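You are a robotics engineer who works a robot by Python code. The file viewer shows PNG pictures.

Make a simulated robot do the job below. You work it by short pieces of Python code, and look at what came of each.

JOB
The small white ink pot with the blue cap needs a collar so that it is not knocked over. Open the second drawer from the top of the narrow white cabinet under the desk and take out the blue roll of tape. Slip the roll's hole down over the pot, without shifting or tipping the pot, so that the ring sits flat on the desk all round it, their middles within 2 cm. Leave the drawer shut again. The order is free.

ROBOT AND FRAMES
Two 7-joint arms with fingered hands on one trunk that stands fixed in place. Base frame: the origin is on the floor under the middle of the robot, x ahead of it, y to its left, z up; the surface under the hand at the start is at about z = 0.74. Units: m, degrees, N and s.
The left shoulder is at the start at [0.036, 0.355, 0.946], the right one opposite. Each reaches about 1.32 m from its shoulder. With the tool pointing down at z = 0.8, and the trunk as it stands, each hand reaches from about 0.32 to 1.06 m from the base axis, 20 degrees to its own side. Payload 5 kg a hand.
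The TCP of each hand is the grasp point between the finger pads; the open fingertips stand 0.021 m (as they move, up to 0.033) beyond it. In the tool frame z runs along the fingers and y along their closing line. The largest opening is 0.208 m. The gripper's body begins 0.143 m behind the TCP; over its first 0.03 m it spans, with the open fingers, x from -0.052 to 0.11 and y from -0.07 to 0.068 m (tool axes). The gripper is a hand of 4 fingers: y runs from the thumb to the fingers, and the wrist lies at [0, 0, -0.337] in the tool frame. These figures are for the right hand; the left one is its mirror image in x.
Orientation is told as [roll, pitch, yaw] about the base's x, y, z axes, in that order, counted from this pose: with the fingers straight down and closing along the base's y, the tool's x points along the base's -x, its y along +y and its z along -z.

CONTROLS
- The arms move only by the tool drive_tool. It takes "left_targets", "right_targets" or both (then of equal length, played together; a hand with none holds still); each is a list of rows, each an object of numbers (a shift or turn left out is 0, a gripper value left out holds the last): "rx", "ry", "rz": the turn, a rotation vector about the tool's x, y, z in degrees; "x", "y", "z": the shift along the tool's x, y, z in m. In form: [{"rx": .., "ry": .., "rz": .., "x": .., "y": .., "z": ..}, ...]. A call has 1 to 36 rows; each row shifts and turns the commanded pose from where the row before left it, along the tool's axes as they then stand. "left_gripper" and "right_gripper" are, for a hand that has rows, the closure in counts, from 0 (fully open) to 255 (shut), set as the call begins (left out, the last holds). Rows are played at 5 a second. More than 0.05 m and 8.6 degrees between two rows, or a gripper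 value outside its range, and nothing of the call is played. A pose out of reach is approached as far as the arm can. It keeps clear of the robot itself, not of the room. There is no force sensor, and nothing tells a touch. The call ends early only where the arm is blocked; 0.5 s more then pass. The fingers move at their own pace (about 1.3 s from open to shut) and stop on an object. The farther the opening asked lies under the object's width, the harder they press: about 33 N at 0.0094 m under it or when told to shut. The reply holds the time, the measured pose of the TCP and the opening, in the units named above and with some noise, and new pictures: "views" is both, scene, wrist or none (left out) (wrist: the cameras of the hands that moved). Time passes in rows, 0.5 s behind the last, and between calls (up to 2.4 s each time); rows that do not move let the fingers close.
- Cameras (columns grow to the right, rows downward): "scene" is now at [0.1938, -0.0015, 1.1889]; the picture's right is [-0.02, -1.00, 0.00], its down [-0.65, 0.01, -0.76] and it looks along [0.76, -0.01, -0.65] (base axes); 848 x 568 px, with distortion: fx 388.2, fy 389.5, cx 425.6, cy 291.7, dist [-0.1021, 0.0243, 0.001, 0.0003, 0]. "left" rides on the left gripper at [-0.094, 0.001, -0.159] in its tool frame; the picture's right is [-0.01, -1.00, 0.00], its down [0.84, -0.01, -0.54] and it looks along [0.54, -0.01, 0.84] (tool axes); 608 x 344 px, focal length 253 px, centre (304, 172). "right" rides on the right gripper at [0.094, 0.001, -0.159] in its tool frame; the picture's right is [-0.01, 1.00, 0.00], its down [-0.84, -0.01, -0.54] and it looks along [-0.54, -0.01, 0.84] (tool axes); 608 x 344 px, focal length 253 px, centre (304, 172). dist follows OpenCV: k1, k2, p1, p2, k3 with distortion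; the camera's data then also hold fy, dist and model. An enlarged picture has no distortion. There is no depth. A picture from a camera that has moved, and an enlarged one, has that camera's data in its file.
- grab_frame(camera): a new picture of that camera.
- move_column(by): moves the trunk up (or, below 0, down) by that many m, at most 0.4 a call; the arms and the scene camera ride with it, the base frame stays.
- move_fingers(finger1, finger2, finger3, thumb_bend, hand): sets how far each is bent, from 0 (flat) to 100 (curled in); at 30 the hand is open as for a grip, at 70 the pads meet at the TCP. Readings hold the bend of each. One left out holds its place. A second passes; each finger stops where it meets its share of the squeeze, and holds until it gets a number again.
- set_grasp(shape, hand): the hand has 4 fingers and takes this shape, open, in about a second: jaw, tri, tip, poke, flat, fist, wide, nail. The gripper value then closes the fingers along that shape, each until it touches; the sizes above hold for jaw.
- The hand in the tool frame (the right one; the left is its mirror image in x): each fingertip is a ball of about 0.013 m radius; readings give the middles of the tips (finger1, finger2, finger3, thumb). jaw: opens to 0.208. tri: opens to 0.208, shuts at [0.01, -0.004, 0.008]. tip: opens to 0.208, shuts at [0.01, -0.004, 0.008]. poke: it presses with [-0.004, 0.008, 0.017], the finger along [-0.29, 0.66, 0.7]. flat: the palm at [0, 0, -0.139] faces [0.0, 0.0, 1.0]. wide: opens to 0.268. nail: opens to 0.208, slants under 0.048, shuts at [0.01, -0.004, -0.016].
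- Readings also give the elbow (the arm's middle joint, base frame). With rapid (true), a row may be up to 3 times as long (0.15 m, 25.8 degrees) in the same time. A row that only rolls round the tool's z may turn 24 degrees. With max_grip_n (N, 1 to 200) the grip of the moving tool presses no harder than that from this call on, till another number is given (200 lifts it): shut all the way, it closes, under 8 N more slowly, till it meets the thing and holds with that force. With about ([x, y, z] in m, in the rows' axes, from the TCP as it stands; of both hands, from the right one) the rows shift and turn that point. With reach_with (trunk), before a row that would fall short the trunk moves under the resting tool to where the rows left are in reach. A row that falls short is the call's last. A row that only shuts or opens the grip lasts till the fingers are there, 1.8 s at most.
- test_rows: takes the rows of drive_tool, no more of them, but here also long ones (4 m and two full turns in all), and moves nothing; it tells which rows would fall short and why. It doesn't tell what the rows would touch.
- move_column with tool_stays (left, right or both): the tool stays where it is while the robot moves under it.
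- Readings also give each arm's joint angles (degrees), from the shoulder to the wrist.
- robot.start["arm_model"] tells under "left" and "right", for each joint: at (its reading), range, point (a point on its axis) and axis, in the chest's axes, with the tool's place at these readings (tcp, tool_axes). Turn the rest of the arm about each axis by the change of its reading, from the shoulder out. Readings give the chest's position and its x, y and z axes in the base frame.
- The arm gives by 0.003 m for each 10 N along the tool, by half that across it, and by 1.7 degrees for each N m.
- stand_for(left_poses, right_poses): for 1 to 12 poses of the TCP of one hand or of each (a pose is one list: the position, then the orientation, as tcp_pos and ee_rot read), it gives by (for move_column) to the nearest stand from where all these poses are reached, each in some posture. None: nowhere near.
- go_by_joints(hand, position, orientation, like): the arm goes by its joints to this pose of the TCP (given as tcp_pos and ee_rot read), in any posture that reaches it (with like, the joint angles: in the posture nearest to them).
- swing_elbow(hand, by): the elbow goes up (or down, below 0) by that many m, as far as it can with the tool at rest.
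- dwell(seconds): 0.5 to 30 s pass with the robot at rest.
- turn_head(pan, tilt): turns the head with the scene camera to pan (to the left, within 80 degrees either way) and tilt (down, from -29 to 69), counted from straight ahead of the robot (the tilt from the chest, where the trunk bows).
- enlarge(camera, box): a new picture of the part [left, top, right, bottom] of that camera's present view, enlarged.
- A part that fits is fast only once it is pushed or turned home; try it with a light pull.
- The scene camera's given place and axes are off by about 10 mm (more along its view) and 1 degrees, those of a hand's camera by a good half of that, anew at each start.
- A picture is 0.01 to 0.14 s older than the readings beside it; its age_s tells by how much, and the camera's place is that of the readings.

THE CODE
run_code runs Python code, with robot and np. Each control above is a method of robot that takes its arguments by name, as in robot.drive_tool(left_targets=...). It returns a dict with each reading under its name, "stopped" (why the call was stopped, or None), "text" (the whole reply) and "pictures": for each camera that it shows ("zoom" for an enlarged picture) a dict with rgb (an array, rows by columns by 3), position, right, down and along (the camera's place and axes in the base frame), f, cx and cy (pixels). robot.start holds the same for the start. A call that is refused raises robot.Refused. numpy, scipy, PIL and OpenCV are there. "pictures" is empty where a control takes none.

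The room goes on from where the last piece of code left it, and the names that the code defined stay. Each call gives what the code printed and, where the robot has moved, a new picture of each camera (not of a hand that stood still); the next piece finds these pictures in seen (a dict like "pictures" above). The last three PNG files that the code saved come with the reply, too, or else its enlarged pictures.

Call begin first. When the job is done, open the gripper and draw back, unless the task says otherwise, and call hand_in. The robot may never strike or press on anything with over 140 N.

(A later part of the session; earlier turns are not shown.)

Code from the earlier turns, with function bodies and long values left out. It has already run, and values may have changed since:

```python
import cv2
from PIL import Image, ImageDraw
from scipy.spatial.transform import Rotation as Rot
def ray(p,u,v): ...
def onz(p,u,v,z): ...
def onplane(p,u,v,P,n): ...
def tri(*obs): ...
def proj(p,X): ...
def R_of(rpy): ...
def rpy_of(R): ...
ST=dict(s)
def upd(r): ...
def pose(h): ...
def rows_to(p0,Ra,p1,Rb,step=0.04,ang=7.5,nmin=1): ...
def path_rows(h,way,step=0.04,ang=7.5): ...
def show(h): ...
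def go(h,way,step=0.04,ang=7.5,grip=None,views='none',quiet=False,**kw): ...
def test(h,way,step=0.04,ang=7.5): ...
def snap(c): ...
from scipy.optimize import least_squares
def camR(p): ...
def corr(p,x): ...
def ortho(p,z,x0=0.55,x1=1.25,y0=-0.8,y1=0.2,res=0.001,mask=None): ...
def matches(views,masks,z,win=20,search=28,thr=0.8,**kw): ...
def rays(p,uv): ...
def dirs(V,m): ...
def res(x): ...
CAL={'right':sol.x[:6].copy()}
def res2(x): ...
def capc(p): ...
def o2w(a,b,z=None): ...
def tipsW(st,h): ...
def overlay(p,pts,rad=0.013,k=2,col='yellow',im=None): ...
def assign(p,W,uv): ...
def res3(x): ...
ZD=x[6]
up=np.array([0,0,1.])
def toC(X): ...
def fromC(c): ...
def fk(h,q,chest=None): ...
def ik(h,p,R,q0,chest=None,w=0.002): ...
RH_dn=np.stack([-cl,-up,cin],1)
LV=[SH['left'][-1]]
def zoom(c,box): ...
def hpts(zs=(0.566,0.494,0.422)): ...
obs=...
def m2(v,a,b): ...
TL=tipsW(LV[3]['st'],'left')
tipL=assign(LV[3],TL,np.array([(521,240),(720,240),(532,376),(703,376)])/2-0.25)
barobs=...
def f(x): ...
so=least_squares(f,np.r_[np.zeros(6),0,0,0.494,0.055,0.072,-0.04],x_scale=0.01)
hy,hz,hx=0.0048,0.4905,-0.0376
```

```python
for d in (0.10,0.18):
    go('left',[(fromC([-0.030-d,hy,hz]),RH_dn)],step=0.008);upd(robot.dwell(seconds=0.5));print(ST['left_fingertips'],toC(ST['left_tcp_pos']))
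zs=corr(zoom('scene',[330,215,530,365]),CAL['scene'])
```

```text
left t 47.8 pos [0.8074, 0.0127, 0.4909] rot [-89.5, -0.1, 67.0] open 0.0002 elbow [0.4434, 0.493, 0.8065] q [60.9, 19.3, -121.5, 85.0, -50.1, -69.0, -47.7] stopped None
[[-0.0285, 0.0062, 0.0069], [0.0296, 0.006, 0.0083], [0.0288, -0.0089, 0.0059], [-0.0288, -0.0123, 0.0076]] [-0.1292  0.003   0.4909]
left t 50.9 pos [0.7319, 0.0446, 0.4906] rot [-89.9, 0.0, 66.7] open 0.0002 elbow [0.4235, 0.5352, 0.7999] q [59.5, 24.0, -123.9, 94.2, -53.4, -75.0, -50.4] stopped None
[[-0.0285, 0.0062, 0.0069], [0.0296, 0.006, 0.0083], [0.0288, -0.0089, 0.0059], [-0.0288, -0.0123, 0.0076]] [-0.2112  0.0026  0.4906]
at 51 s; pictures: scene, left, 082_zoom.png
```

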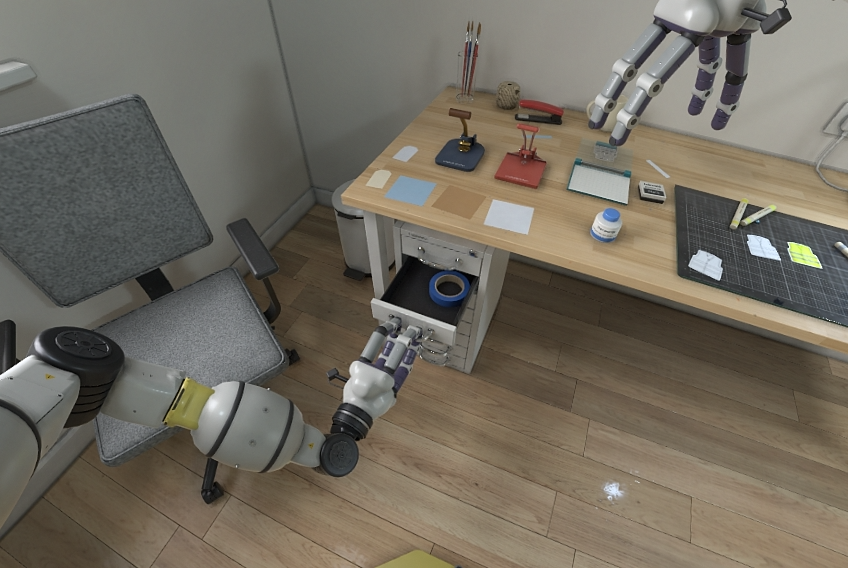

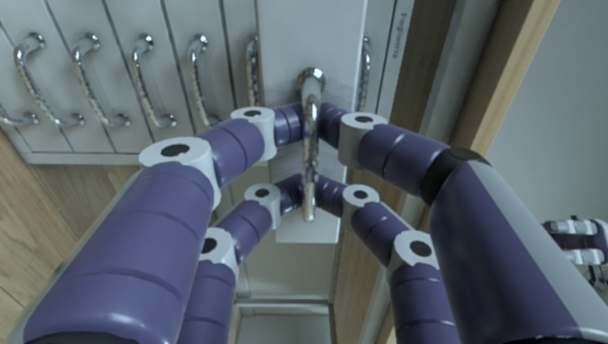

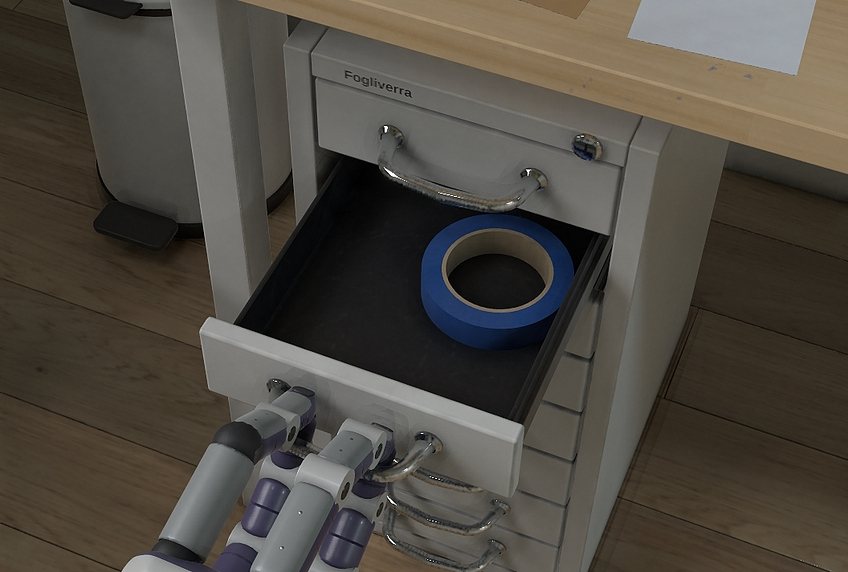

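```python
def circfit(P):
    A=np.c_[2*P[:,0],2*P[:,1],np.ones(len(P))];b=(P[:,:2]**2).sum(1);c=np.linalg.lstsq(A,b,rcond=None)[0];r=np.sqrt(c[2]+c[0]**2+c[1]**2)
    return c[:2],r,np.std(np.linalg.norm(P[:,:2]-c[:2],axis=1))
inner=[(442,266),(495,228),(554,270),(500,313),(458,240),(540,245),(455,297),(542,297)]
outer=[(421,266),(495,214),(574,265),(505,329),(440,232),(440,309)]
for z in(0.48,0.49,0.50):
    print(z,circfit(toC(np.array([onz(zs,*uv,z) for uv in inner]))),circfit(toC(np.array([onz(zs,*uv,z) for uv in outer]))))
for z in(0.51,0.52):
    print('wall',z,[toC(onz(zs,*uv,z)) for uv in[(509,418),(591,234),(236,322),(340,158)]])
print('front top',[toC(onz(zs,*uv,0.525)) for uv in[(202,329),(208,317),(524,424),(519,437)]])
for d in (0.22,0.25):
    go('left',[(fromC([-0.030-d,hy-0.001,hz]),RH_dn)],step=0.005);upd(robot.dwell(seconds=0.5));print(ST['left_fingertips'],toC(ST['left_tcp_pos']))
    if ST['stopped'] or toC(ST['left_tcp_pos'])[0]>-0.030-d+0.004:break
zs2=corr(zoom('scene',[330,215,530,365]),CAL['scene'])
```

```text
0.48 (array([-0.0171, -0.0392]), np.float64(0.04153283718011246), np.float64(0.00033093165642772475)) (array([-0.0174, -0.0393]), np.float64(0.05697621947449159), np.float64(0.0003868411436187895))
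0.49 (array([-0.0254, -0.042 ]), np.float64(0.041028032631781036), np.float64(0.00032690939797648473)) (array([-0.0256, -0.0421]), np.float64(0.056283710686500114), np.float64(0.0003821393418147481))
0.5 (array([-0.0337, -0.0447]), np.float64(0.04052322808344982), np.float64(0.00032288713952527426)) (array([-0.0339, -0.0449]), np.float64(0.05559120189850851), np.float64(0.00037743754001070043))
wall 0.51 [array([-0.1592, -0.103 ,  0.51  ]), array([ 0.0184, -0.0968,  0.51  ]), array([-0.162 ,  0.0996,  0.51  ]), array([0.013 , 0.1046, 0.51  ])]
wall 0.52 [array([-0.166 , -0.1051,  0.52  ]), array([ 0.0093, -0.099 ,  0.52  ]), array([-0.1688,  0.095 ,  0.52  ]), array([0.004 , 0.0999, 0.52  ])]
front top [array([-0.1871,  0.1107,  0.525 ]), array([-0.1762,  0.1121,  0.525 ]), array([-0.1698, -0.1167,  0.525 ]), array([-0.1805, -0.1175,  0.525 ])]
left t 53.3 pos [0.6958, 0.0581, 0.4906] rot [-89.8, 0.1, 66.5] open 0.0002 elbow [0.4124, 0.5546, 0.7986] q [58.6, 26.0, -125.2, 98.1, -55.0, -77.6, -51.7] stopped None
[[-0.0283, 0.0072, 0.0067], [0.0296, 0.006, 0.0083], [0.0288, -0.0089, 0.0059], [-0.0288, -0.0123, 0.0076]] [-0.2497  0.0008  0.4906]
left t 55.6 pos [0.6682, 0.0695, 0.494] rot [-90.1, 0.2, 66.2] open 0.0002 elbow [0.3907, 0.5734, 0.7827] q [55.6, 29.0, -123.0, 100.9, -58.4, -77.3, -53.9] stopped None
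[[-0.0296, 0.0036, 0.0065], [0.0296, 0.006, 0.0083], [0.0288, -0.0089, 0.0059], [-0.0292, -0.0063, 0.0055]] [-0.2798  0.0005  0.4942]
at 56 s; pictures: scene, left, 088_zoom.png
```

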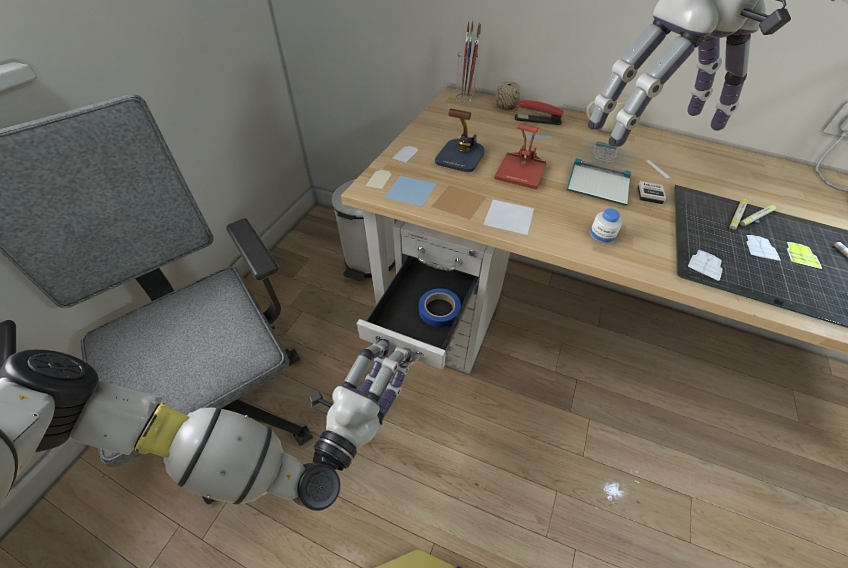

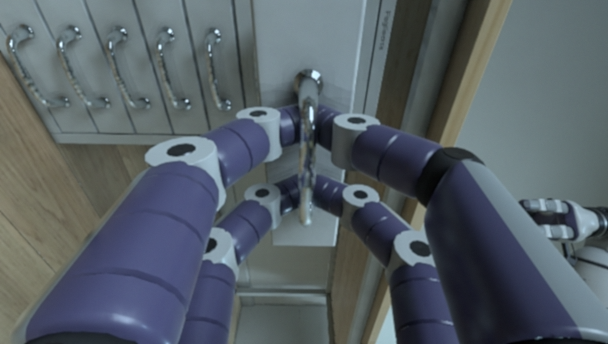

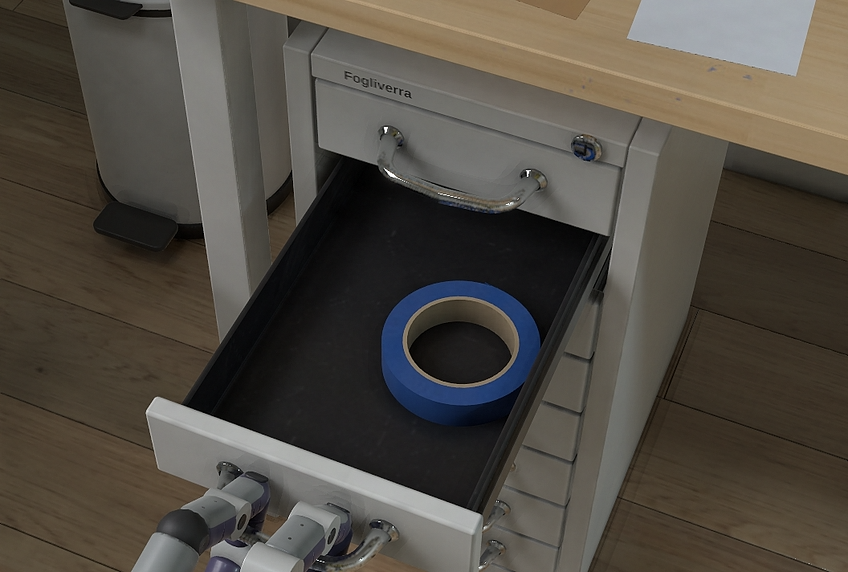

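```python
r=upd(robot.drive_tool(left_targets=[{}],left_gripper=216));upd(robot.dwell(seconds=0.6));show('left');print(toC(ST['left_tcp_pos']))
pl=corr(snap('left'),CAL['left'])
inner2=[(403,340),(458,296),(520,343),(464,388),(420,309),(503,312),(418,372),(506,372)]
print(circfit(toC(np.array([onz(zs2,*uv,0.49) for uv in inner2]))))
print('front top',[toC(onz(zs2,*uv,0.525)) for uv in[(147,410),(156,397),(481,515),(475,531)]])
zl=corr(zoom('left',[200,40,420,240]),CAL['left'])
```

```text
left t 58.0 pos [0.6713, 0.078, 0.4916] rot [-89.9, 0.1, 67.3] open 0.0312 elbow [0.3852, 0.5798, 0.7861] q [55.4, 29.4, -122.8, 100.9, -58.1, -77.8, -54.0] stopped None
[-0.2801  0.0094  0.4916]
(array([-0.0974, -0.0436]), np.float64(0.04106527970188345), np.float64(0.0002769372640049843))
front top [array([-0.2603,  0.1101,  0.525 ]), array([-0.2489,  0.1101,  0.525 ]), array([-0.2438, -0.1175,  0.525 ]), array([-0.2558, -0.1185,  0.525 ])]
at 58 s; pictures: scene, left, 093_zoom.png
```

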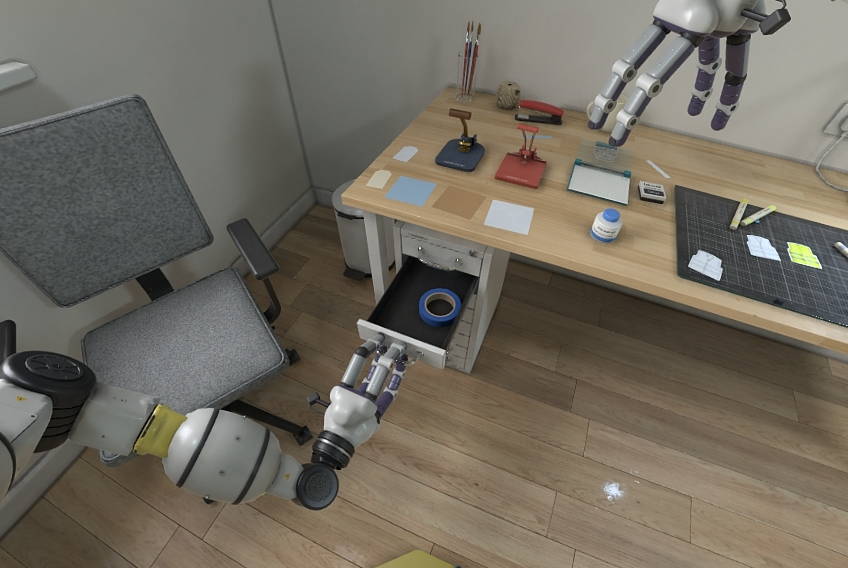

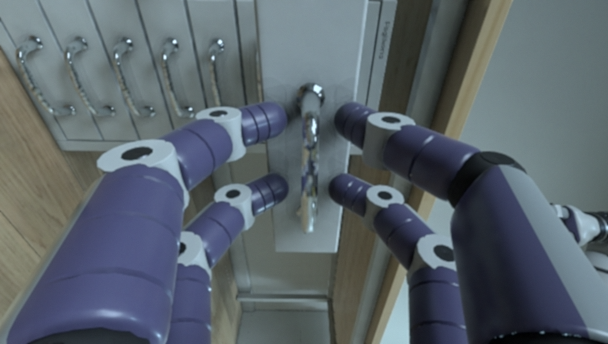

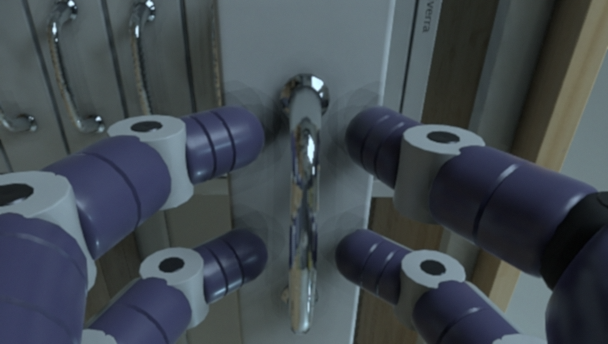

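```python
C0=fromC([0.006,0.0046,0]);a=np.radians(-22.2);cin=np.array([np.cos(a),np.sin(a),0]);cl=np.array([-np.sin(a),np.cos(a),0])
RH_dn=np.stack([-cl,-up,cin],1)
CMD={}
def meas(h,n=3):
    P=[];Q=[]
    for i in range(n):
        upd(robot.dwell(seconds=0.5));p,R=pose(h);P.append(p);Q.append(R)
    return np.mean(P,0),Rot.from_matrix(Q).mean().as_matrix()
def sync(h,n=3): CMD[h]=meas(h,n)
def path_rows(h,way,step=0.04,ang=7.5,ret=False):
    p,R=CMD.get(h) or pose(h);rows=[]
    for q,Q in way:
        q=p if q is None else np.array(q,float);Q=R if Q is None else (np.array(Q) if np.ndim(Q)==2 else R_of(Q))
        rows+=rows_to(p,R,q,Q,step,ang);p,R=q,Q
    return (rows,(p,R)) if ret else rows
def go(h,way,step=0.04,ang=7.5,grip=None,quiet=False,**kw):
    rows,end=path_rows(h,way,step,ang,True)
    for i in range(0,len(rows),36):
        a={h+'_targets':rows[i:i+36]}
        if grip is not None:a[h+'_gripper']=grip
        r=upd(robot.drive_tool(**a,**kw))
        if r['stopped']:break
    CMD[h]=end
    if r['stopped']: print(r['text']);CMD[h]=None;raise RuntimeError('stopped')
    if not quiet:show(h)
    return r
def err(h,n=1):
    p,R=meas(h,n);e=p-CMD[h][0];w=np.degrees(Rot.from_matrix(R@CMD[h][1].T).as_rotvec())
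    print(h,'at C',toC(p),'err C',np.array([e@cin,e@cl,e[2]]),'rot err',w.round(2),'open',ST[h+'_opening']);return np.array([e@cin,e@cl,e[2]])
sync('left');print(toC(CMD['left'][0]))
GX=-0.036 # TCP place in the cabinet frame with the drawer shut
d=0.25
go('left',[(fromC([GX-d,0,hz]),RH_dn)],step=0.005);err('left',2)
r=upd(robot.drive_tool(left_targets=[{}],left_gripper=255,max_grip_n=30));e0=err('left',2)
for d in (0.26,0.27,0.28,0.29,0.30):
    go('left',[(fromC([GX-d,0,hz]),RH_dn)],step=0.004,quiet=True);e=err('left',2);print(d,ST['left_fingertips'])
    if e[0]-e0[0]>0.0025 or ST['left_opening']>0.002:break
zs3=corr(zoom('scene',[330,215,530,365]),CAL['scene']);zoom('left',[200,40,420,240])
```

```text
[-0.2863  0.0101  0.4911]
left t 60.6 pos [0.6661, 0.0686, 0.4919] rot [-90.1, -0.1, 68.0] open 0.0323 elbow [0.3866, 0.5669, 0.7761] q [54.5, 28.2, -122.1, 100.5, -57.7, -78.8, -55.3] stopped None
left at C [-0.2871 -0.001   0.4919] err C [-0.0011 -0.001   0.0015] rot err [-0.06 -0.14  0.05] open 0.0331
left at C [-0.2858 -0.0014  0.4895] err C [ 0.0002 -0.0014 -0.001 ] rot err [-0.08 -0.19 -0.1 ] open 0.0
left at C [-0.2946  0.0014  0.4902] err C [ 0.0014  0.0014 -0.0003] rot err [-0.   -0.27 -0.15] open 0.0
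0.26 [[-0.0291, 0.0081, 0.0062], [0.0284, 0.009, 0.0083], [0.0292, -0.0101, 0.0086], [-0.0289, -0.0101, 0.0083]]
left at C [-0.3056 -0.      0.4915] err C [ 0.0004 -0.      0.001 ] rot err [ 0.05 -0.13 -0.1 ] open 0.0
0.27 [[-0.0291, 0.0081, 0.0062], [0.0284, 0.009, 0.0083], [0.0292, -0.0101, 0.0086], [-0.0289, -0.0101, 0.0083]]
left at C [-0.3142  0.0001  0.4901] err C [ 0.0018  0.0001 -0.0004] rot err [ 0.15 -0.17 -0.2 ] open 0.0
0.28 [[-0.0291, 0.0081, 0.0062], [0.0284, 0.009, 0.0083], [0.0292, -0.0101, 0.0086], [-0.0289, -0.0101, 0.0083]]
left at C [-0.3249 -0.0003  0.4898] err C [ 0.0011 -0.0003 -0.0007] rot err [ 0.11 -0.26 -0.2 ] open 0.0
0.29 [[-0.0291, 0.0081, 0.0062], [0.0284, 0.009, 0.0083], [0.0292, -0.0101, 0.0086], [-0.0289, -0.0101, 0.0083]]
left at C [-0.3337 -0.0002  0.4914] err C [ 0.0023 -0.0002  0.0009] rot err [-0.08 -0.19 -0.2 ] open 0.0
0.3 [[-0.0291, 0.0081, 0.0062], [0.0284, 0.009, 0.0083], [0.0292, -0.0101, 0.0086], [-0.0289, -0.0101, 0.0083]]
at 74 s; pictures: scene, left, 119_zoom.png, 120_zoom.png
```

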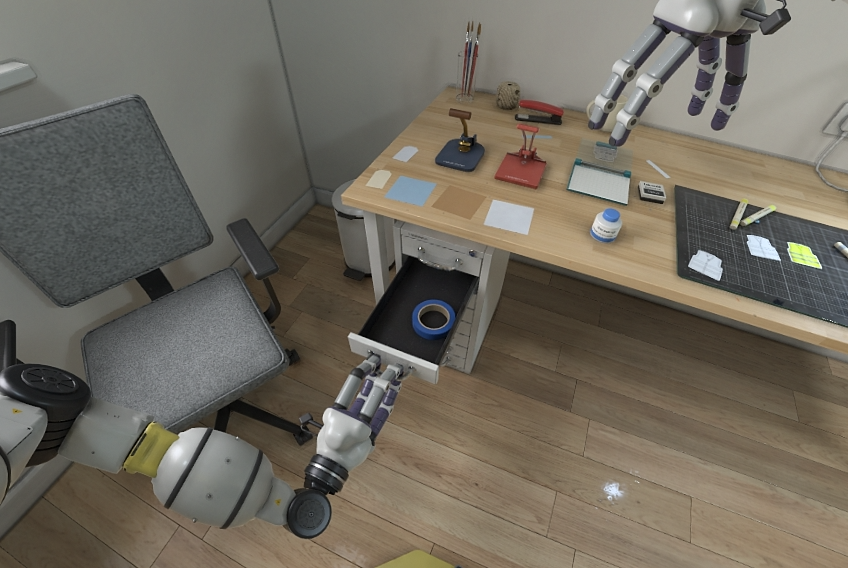

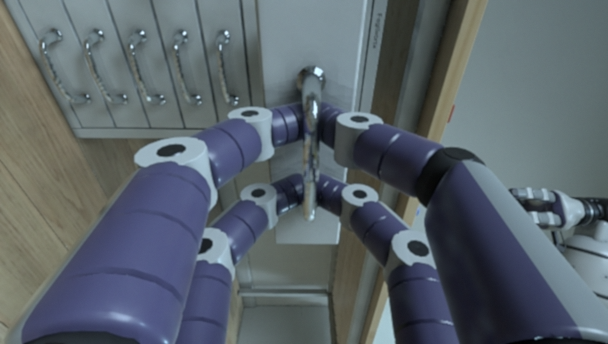

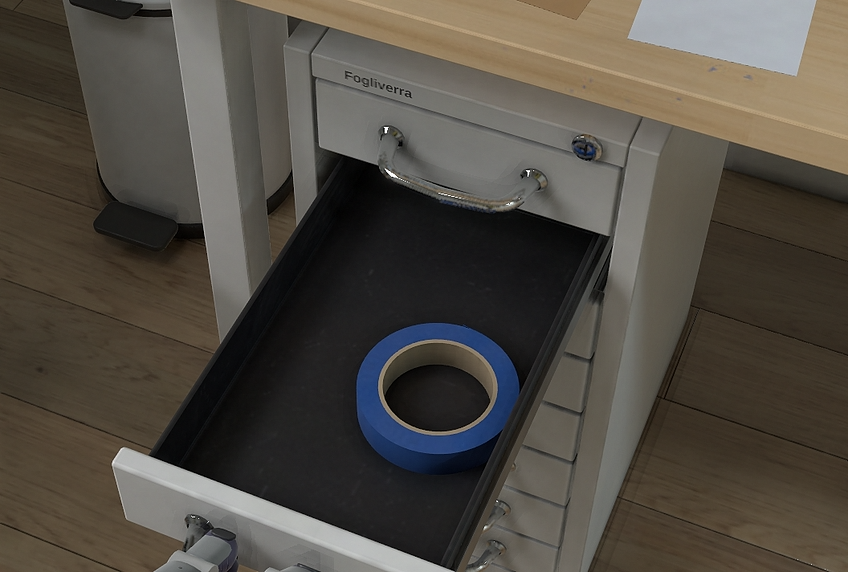

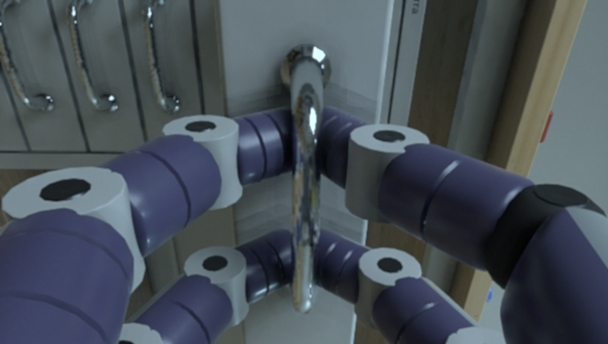

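```python
for d in (0.304,0.308,0.312,0.316,0.32,0.324,0.328):
    go('left',[(fromC([GX-d,0,hz]),RH_dn)],step=0.004,quiet=True);e=err('left',2);print(d,ST['left_fingertips'])
    if e[0]>0.0035 or ST['left_opening']>0.002:break
zs3=corr(zoom('scene',[330,235,530,385]),CAL['scene']);zoom('left',[200,40,420,240])
```

```text
left at C [-0.3371  0.0006  0.4904] err C [ 0.0029  0.0006 -0.0001] rot err [ 0.02 -0.22 -0.2 ] open 0.0
0.304 [[-0.0291, 0.0081, 0.0062], [0.0284, 0.009, 0.0083], [0.0292, -0.0101, 0.0086], [-0.0289, -0.0101, 0.0083]]
left at C [-0.3403 -0.0006  0.4911] err C [ 0.0037 -0.0006  0.0006] rot err [ 0.02 -0.22 -0.2 ] open 0.0
0.308 [[-0.0291, 0.0081, 0.0062], [0.0284, 0.009, 0.0083], [0.0292, -0.0101, 0.0086], [-0.0289, -0.0101, 0.0083]]
at 78 s; pictures: scene, left, 128_zoom.png, 129_zoom.png
```

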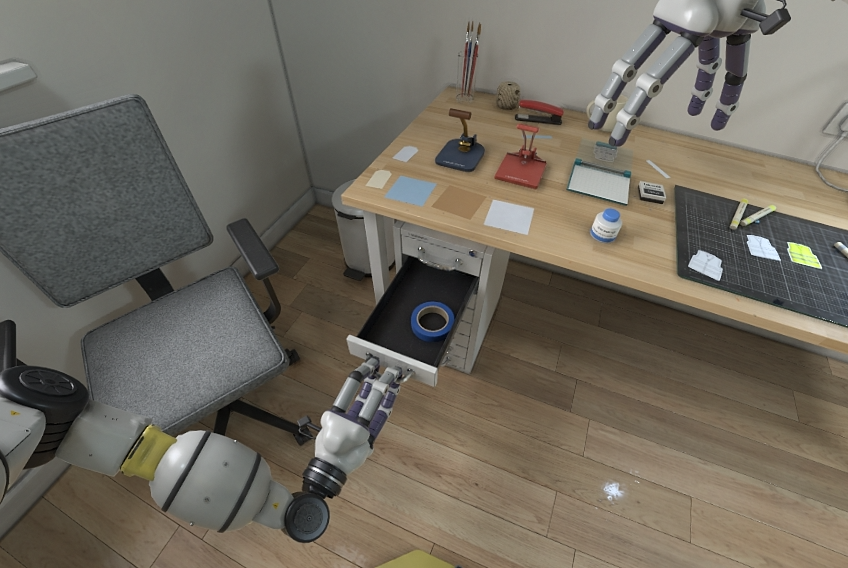

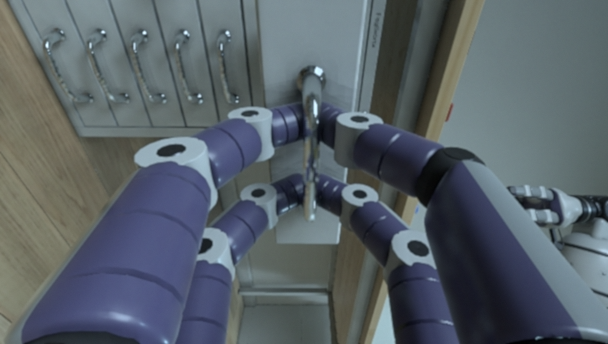

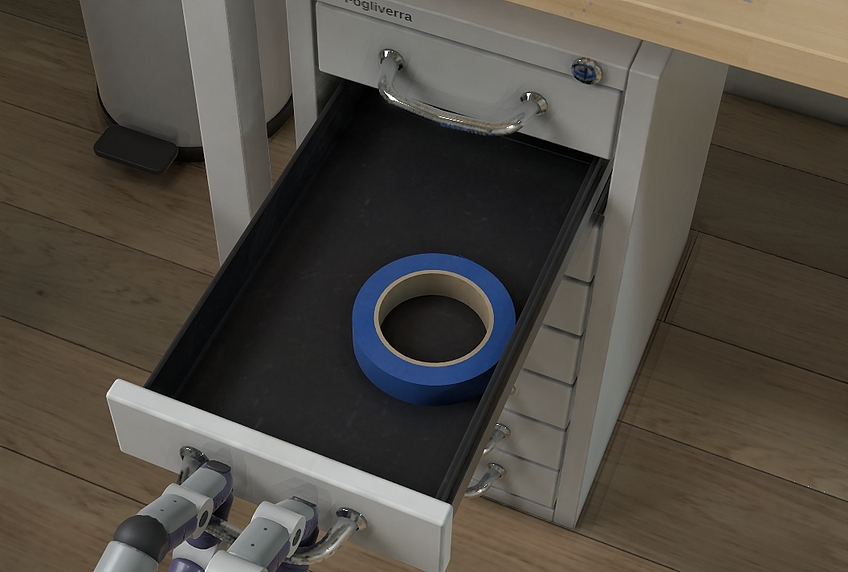

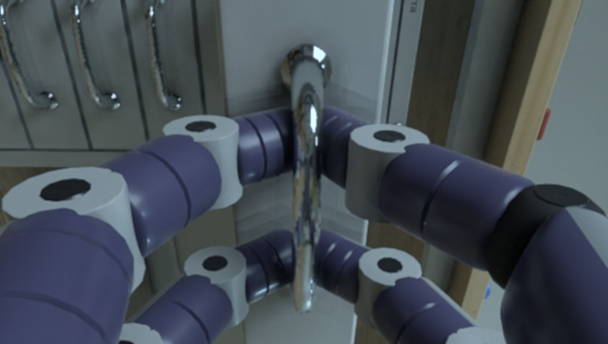

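```python
DOPEN=0.304
go('left',[(fromC([GX-DOPEN,0,hz]),RH_dn)],step=0.004,quiet=True)
r=upd(robot.drive_tool(left_targets=[{}],left_gripper=216));upd(robot.dwell(seconds=0.5))
go('left',[(fromC([GX-DOPEN-0.07,0,hz]),RH_dn)],step=0.01)
RG=R_of([0,0,67.8]);print(RG)
sync('right',2)
W=[(fromC([-0.24,-0.25,0.95]),R_of([0,0,50])),(fromC([-0.24,-0.045,0.85]),RG),(fromC([-0.22,-0.045,0.62]),RG),(fromC([-0.157,-0.045,0.48]),RG)]
test('right',W)
```

```text
left t 81.9 pos [0.5543, 0.1155, 0.4905] rot [-90.1, 0.0, 67.7] open 0.0312 elbow [0.3241, 0.6248, 0.7538] q [47.6, 35.2, -123.5, 109.4, -66.9, -83.7, -59.5] stopped None
[[-0.3778 -0.9259  0.    ]
 [-0.9259  0.3778  0.    ]
 [ 0.      0.     -1.    ]]
every row is in reach
right fingertips at the last pose, as now bent (base frame): [[0.649, -0.003, 0.474], [0.671, 0.051, 0.474], [0.888, -0.038, 0.474], [0.866, -0.091, 0.474]]
at 83 s; pictures: scene, left
```

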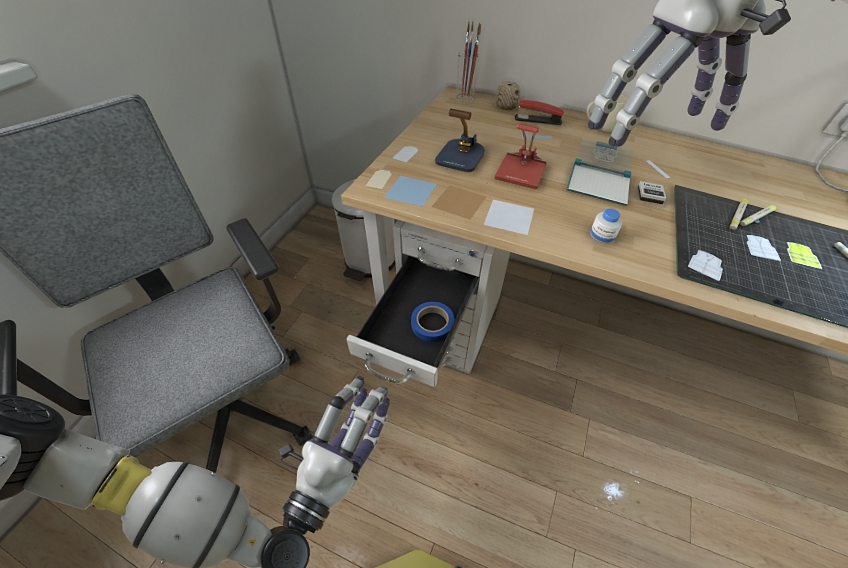

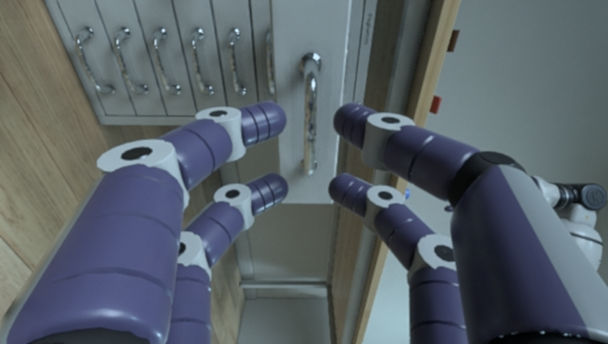

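```python
go('right',[([0.70,-0.15,0.95],[0,0,-12])],grip=102)
p,R=meas('right',1);print(ST['right_fingertips'],ST['right_opening'])
upd(robot.turn_head(pan=-15,tilt=20))
sp=corr(snap('scene'),CAL['scene'])
uv=proj(sp,[p+R@np.array(t) for t in([0,0.15,0.04],[0,-0.15,0.04],[0,0.15,-0.36],[0,-0.15,-0.36])])
box=[int(uv[:,0].min()),int(max(0,uv[:,1].min())),int(uv[:,0].max()),int(uv[:,1].max())];print(box)
zz=corr(zoom('scene',box),CAL['scene'])
def line(d,pic,A,B,col,k=1):
    q=(proj(pic,[A,B])+0.5)*k-0.5;d.line([tuple(q[0]),tuple(q[1])],fill=col)
im=Image.fromarray(zz['rgb']).resize((zz['rgb'].shape[1]*2,zz['rgb'].shape[0]*2),Image.BICUBIC);d=ImageDraw.Draw(im)
for y in np.arange(-0.1,0.101,0.02):
    line(d,zz,p+R@np.array([0.029,y,0.02]),p+R@np.array([0.029,y,-0.14]),'yellow',2);line(d,zz,p+R@np.array([0.0,y,-0.14]),p+R@np.array([0.0,y,-0.34]),'cyan',2)
for z in np.arange(0.02,-0.141,-0.04): line(d,zz,p+R@np.array([0.029,-0.1,z]),p+R@np.array([0.029,0.1,z]),'yellow',2)
for z in np.arange(-0.14,-0.341,-0.04): line(d,zz,p+R@np.array([0.0,-0.1,z]),p+R@np.array([0.0,0.1,z]),'cyan',2)
im=overlay(zz,tipsW(ST,'right'),im=im,col='red');im.save('hand.png')
```

```text
right t 84.9 pos [0.6978, -0.1528, 0.9495] rot [-0.6, -0.5, -12.4] open 0.1214 elbow [0.4637, -0.5535, 1.2285] q [111.1, 27.1, -93.2, 91.4, -72.3, 96.1, 167.1] stopped None
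[[0.0291, 0.0755, 0.0083], [-0.029, 0.0756, 0.0093], [-0.0296, -0.0751, 0.0085], [0.0294, -0.075, 0.0085]] 0.1255
[297, 194, 522, 439]
at 87 s; pictures: scene, right, hand.png
```

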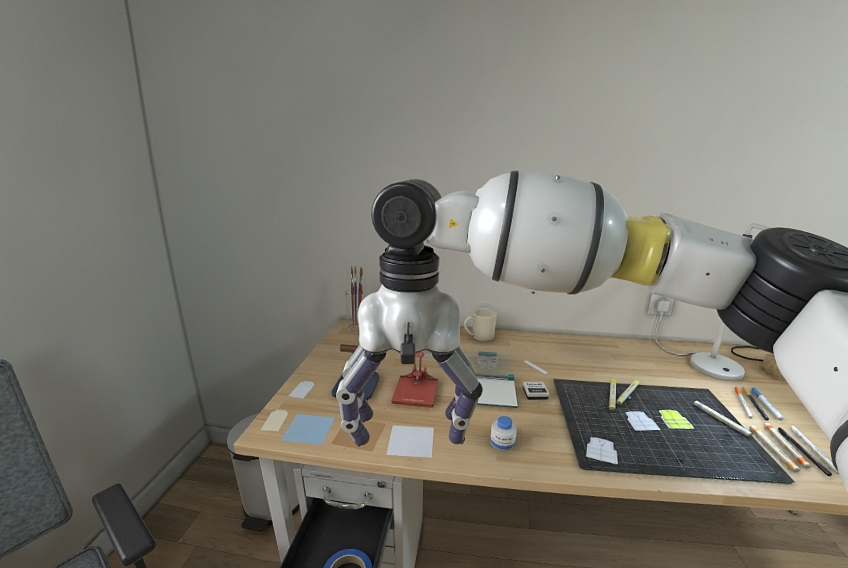

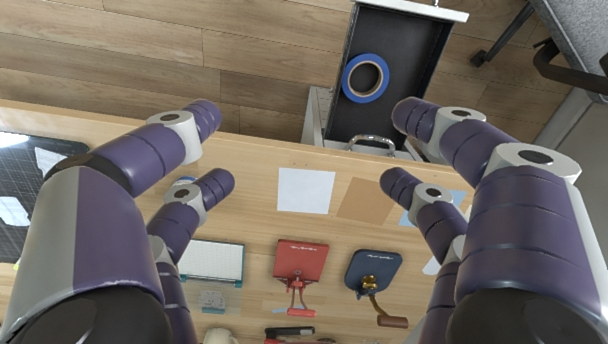

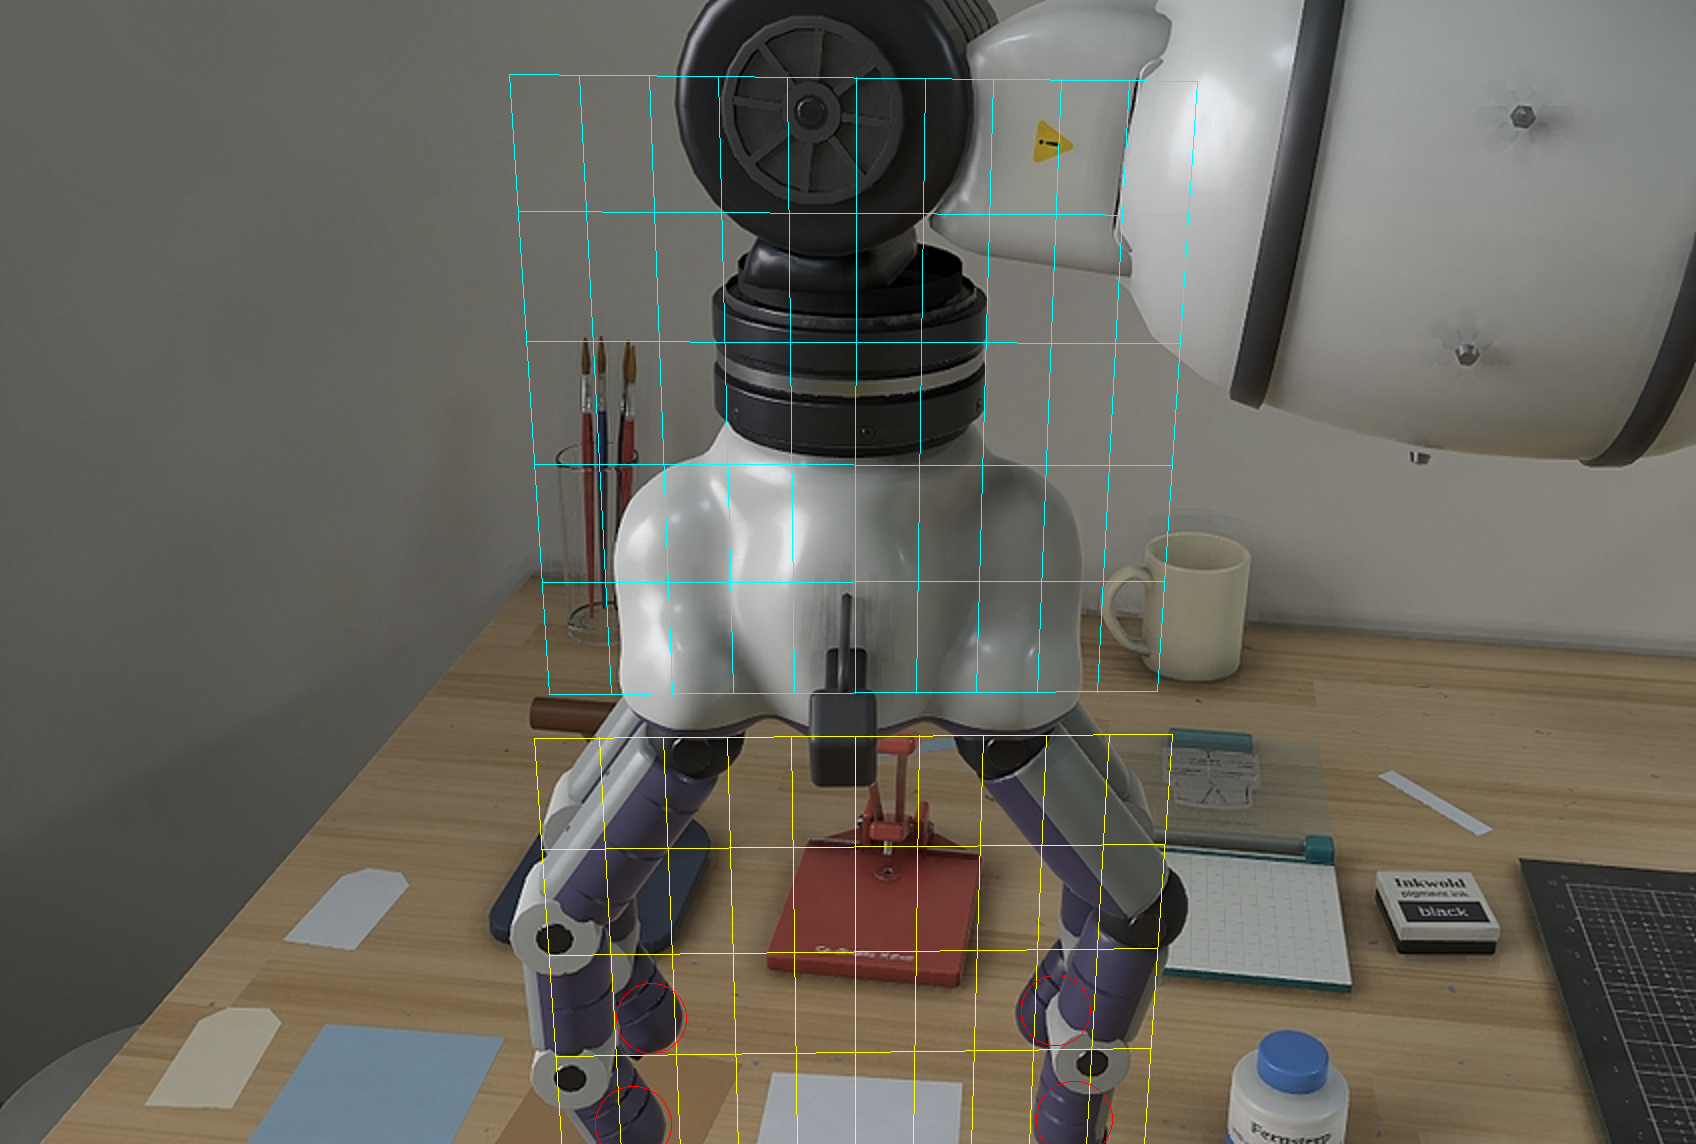

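```python
upd(robot.turn_head(pan=0,tilt=50))
rp=corr(snap('right'),CAL['right']);zr0=corr(zoom('right',[290,0,480,170]),CAL['right'])
go('right',[(fromC([-0.24,-0.07,0.88]),R_of([0,0,30])),(fromC([-0.24,-0.045,0.76]),RG)],step=0.03);err('right')
rp1=corr(snap('right'),CAL['right'])
go('right',[(fromC([-0.225,-0.045,0.62]),RG)],step=0.02);err('right',2)
rp2=corr(snap('right'),CAL['right'])
Image.fromarray(np.vstack([cv2.resize(q['rgb'],None,fx=2,fy=2,interpolation=cv2.INTER_CUBIC) for q in(rp1,rp2)])).save('rr.png')
Image.fromarray(zr0['rgb']).save('zr0.png')
```

```text
right t 90.9 pos [0.6935, 0.0114, 0.7618] rot [0.2, 0.1, 67.8] open 0.1257 elbow [0.5281, -0.4317, 1.1132] q [96.1, 12.6, -93.6, 86.5, -84.3, 88.0, 95.7] stopped None
right at C [-0.2402 -0.0435  0.7614] err C [-0.0002  0.0015  0.0014] rot err [ 0.21  0.24 -0.2 ] open 0.1257
right t 94.0 pos [0.7057, 0.0047, 0.6208] rot [0.3, -0.1, 67.6] open 0.1257 elbow [0.5288, -0.423, 1.0421] q [87.8, 11.9, -99.0, 83.4, -91.4, 80.1, 94.1] stopped None
right at C [-0.2264 -0.0451  0.6208] err C [-0.0014 -0.0001  0.0008] rot err [ 0.21  0.24 -0.2 ] open 0.1257
at 95 s; pictures: scene, right, rr.png, zr0.png
```

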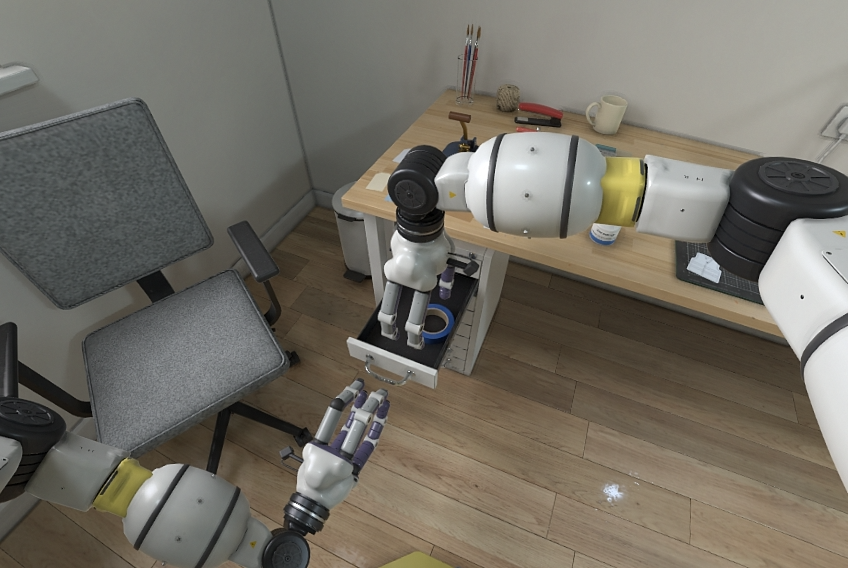

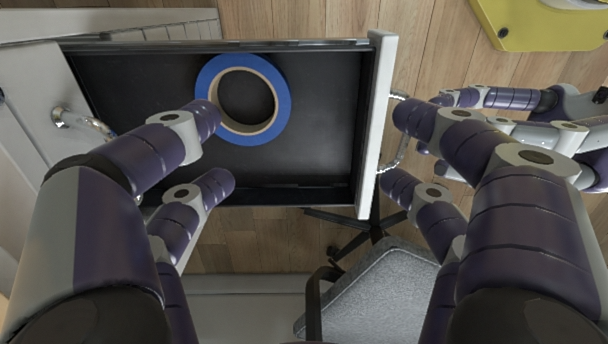

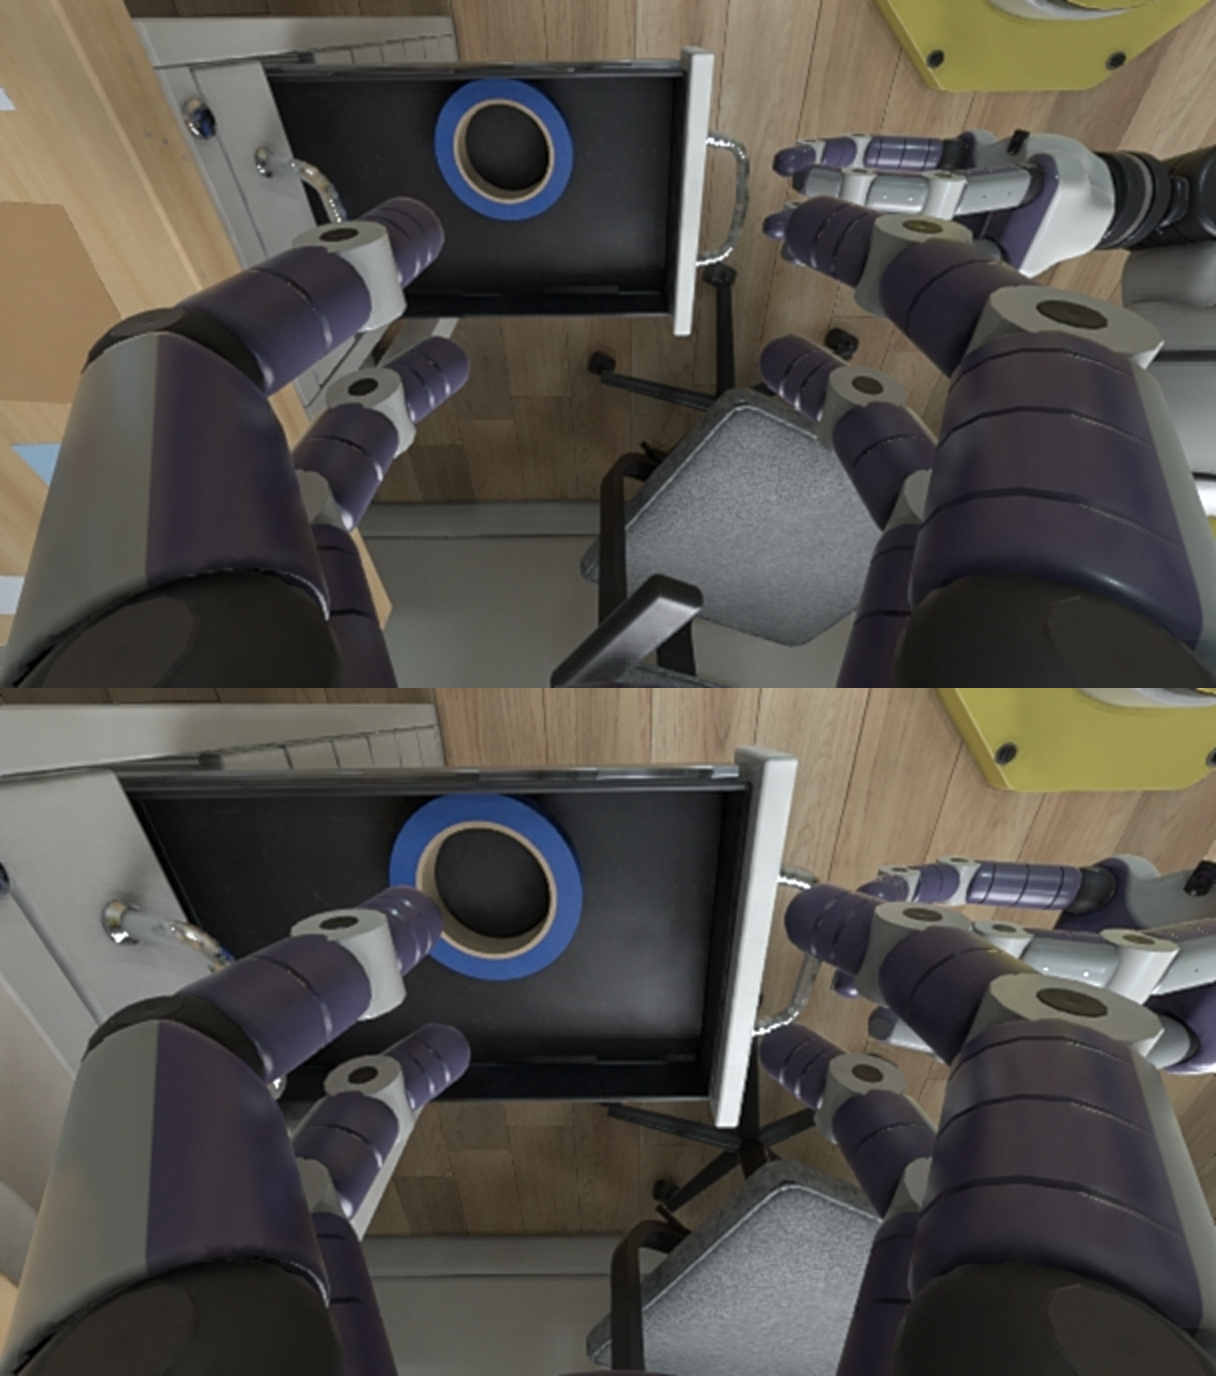

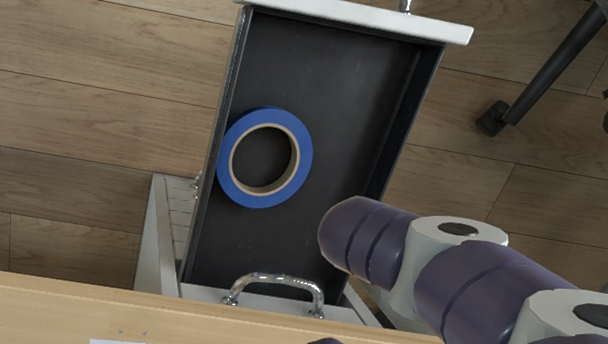

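```python
zr2=corr(zoom('right',[170,20,330,160]),CAL['right'])
def blue(p):
    a=p['rgb'].astype(float);return (a[...,2]-a[...,0])/(a.sum(2)/3+20)
def ring_pts(p,c,r0,r1,n=72,sign=1,thr=0.3):
    B=cv2.GaussianBlur(blue(p).astype(np.float32),(0,0),0.7);out=[]
    for t in np.linspace(0,2*np.pi,n,endpoint=False):
        rr=np.linspace(r0,r1,60);X=np.array(c)+np.c_[rr*np.cos(t),rr*np.sin(t),0*rr];uv=proj(p,X).astype(np.float32)
        v=cv2.remap(B,uv[None,:,0],uv[None,:,1],cv2.INTER_LINEAR)[0]*sign
        if v[-8:].mean()-v[:8].mean()<0.5: continue
        g=np.convolve(np.gradient(v),np.ones(5)/5,'same');k=np.argmax(g[3:-3])+3;out.append(uv[k])
    return np.array(out)
c0=onz(rp1,252,74,0.49);print(toC(c0))
views=[zr0,rp1,zr2,zs3]
for it in range(2):
    PT=[ring_pts(p,c0,0.033,0.05) for p in views];print([len(q) for q in PT])
    def f(x,use):
        r=[]
        for p,q in list(zip(views,PT))[:use]:
            d=rays(p,q);P=p['position']+d*((x[2]-p['position'][2])/d[:,2])[:,None];r.append((np.linalg.norm(P[:,:2]-x[:2],axis=1)-x[3])*1000)
        return np.concatenate(r)
    for use in(4,3):
        so=least_squares(f,np.r_[c0,0.041],args=(use,),loss='cauchy',f_scale=0.5,x_scale=0.01);print(use,toC(so.x[:3]),so.x[3],np.median(np.abs(so.fun)))
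    c0=so.x[:3]
q=ring_pts(zr2,c0,0.048,0.064,sign=-1);print('outer',circfit(toC(np.array([onz(zr2,*uv,c0[2]) for uv in q]))))
h2=lambda a,b:(a/2-0.25,b/2-0.25);h3=lambda a,b:(a/2-0.25,(b-688)/2-0.25)
for nm,o in [('panel inner R',[(rp1,*h2(693,54)),(rp2,*h3(766,757))]),('panel inner L',[(rp1,*h2(673,334)),(rp2,*h3(717,1126))]),('panel outer L',[(rp1,*h2(690,335)),(rp2,*h3(737,1127)),(zr0,473,28)]),('post1 R',[(rp1,*h2(264,161)),(rp2,*h3(120,921)),(zr0,230,301)]),('lock',[(rp1,*h2(200,119))]*1+[(zs3,586,70)])]:
    X,e=tri(*o);print(nm,toC(X),e)
print('bar1',toC(onz(zr0,275,278,0.5626)),toC(onz(rp1,*h2(335,205),0.5626)))
print('desk edge',[toC(onz(zr0,*uv,ZD)) for uv in[(5,272),(200,300),(400,331)]],[toC(onz(rp1,*h2(*uv),ZD)) for uv in[(100,20),(170,160)]],[toC(onz(rp1,*h2(*uv),ZD-0.035)) for uv in[(130,20),(230,240)]])
print('right wall',[toC(onz(rp2,*h3(*uv),0.515)) for uv in[(300,795),(700,790)]])
Image.fromarray(zr2['rgb']).resize((1216,688),Image.BICUBIC).save('zr2.png')
```

```text
[-0.1541 -0.0488  0.49  ]
[68, 72, 64, 72]
4 [-0.1524 -0.0442  0.4878] 0.04193563689590813 0.6813879760219319
3 [-0.1546 -0.0463  0.4981] 0.04090419630231614 0.637243764680457
[72, 72, 63, 72]
4 [-0.1526 -0.0442  0.4877] 0.04191826817315494 0.7833065411765385
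3 [-0.1584 -0.0502  0.5159] 0.03937620377489514 0.5233469976710023
outer (array([-0.1589, -0.0526]), np.float64(0.05212303767046057), np.float64(0.0011381231517034512))
panel inner R [-0.3015 -0.1156  0.5072] [0.0, 0.0]
panel inner L [-0.2981  0.1111  0.5245] [0.0002, 0.0002]
panel outer L [-0.3148  0.1165  0.5192] [0.0009, 0.0012, 0.0005]
post1 R [-0.0064 -0.0585  0.571 ] [0.0009, 0.0013, 0.0018]
lock [ 0.0045 -0.0902  0.6002] [0.0003, 0.0003]
bar1 [-0.0411 -0.0098  0.5626] [-0.04   -0.0257  0.5626]
desk edge [array([-0.0851, -0.2866,  0.7432]), array([-0.0862, -0.129 ,  0.7432]), array([-0.0854,  0.0447,  0.7432])] [array([-0.0843, -0.1389,  0.7432]), array([-0.086 , -0.0974,  0.7432])] [array([-0.0657, -0.1391,  0.7082]), array([-0.0672, -0.0547,  0.7082])]
right wall [array([-0.0732, -0.1026,  0.515 ]), array([-0.2693, -0.1023,  0.515 ])]
at 95 s; pictures: zr2.png
```

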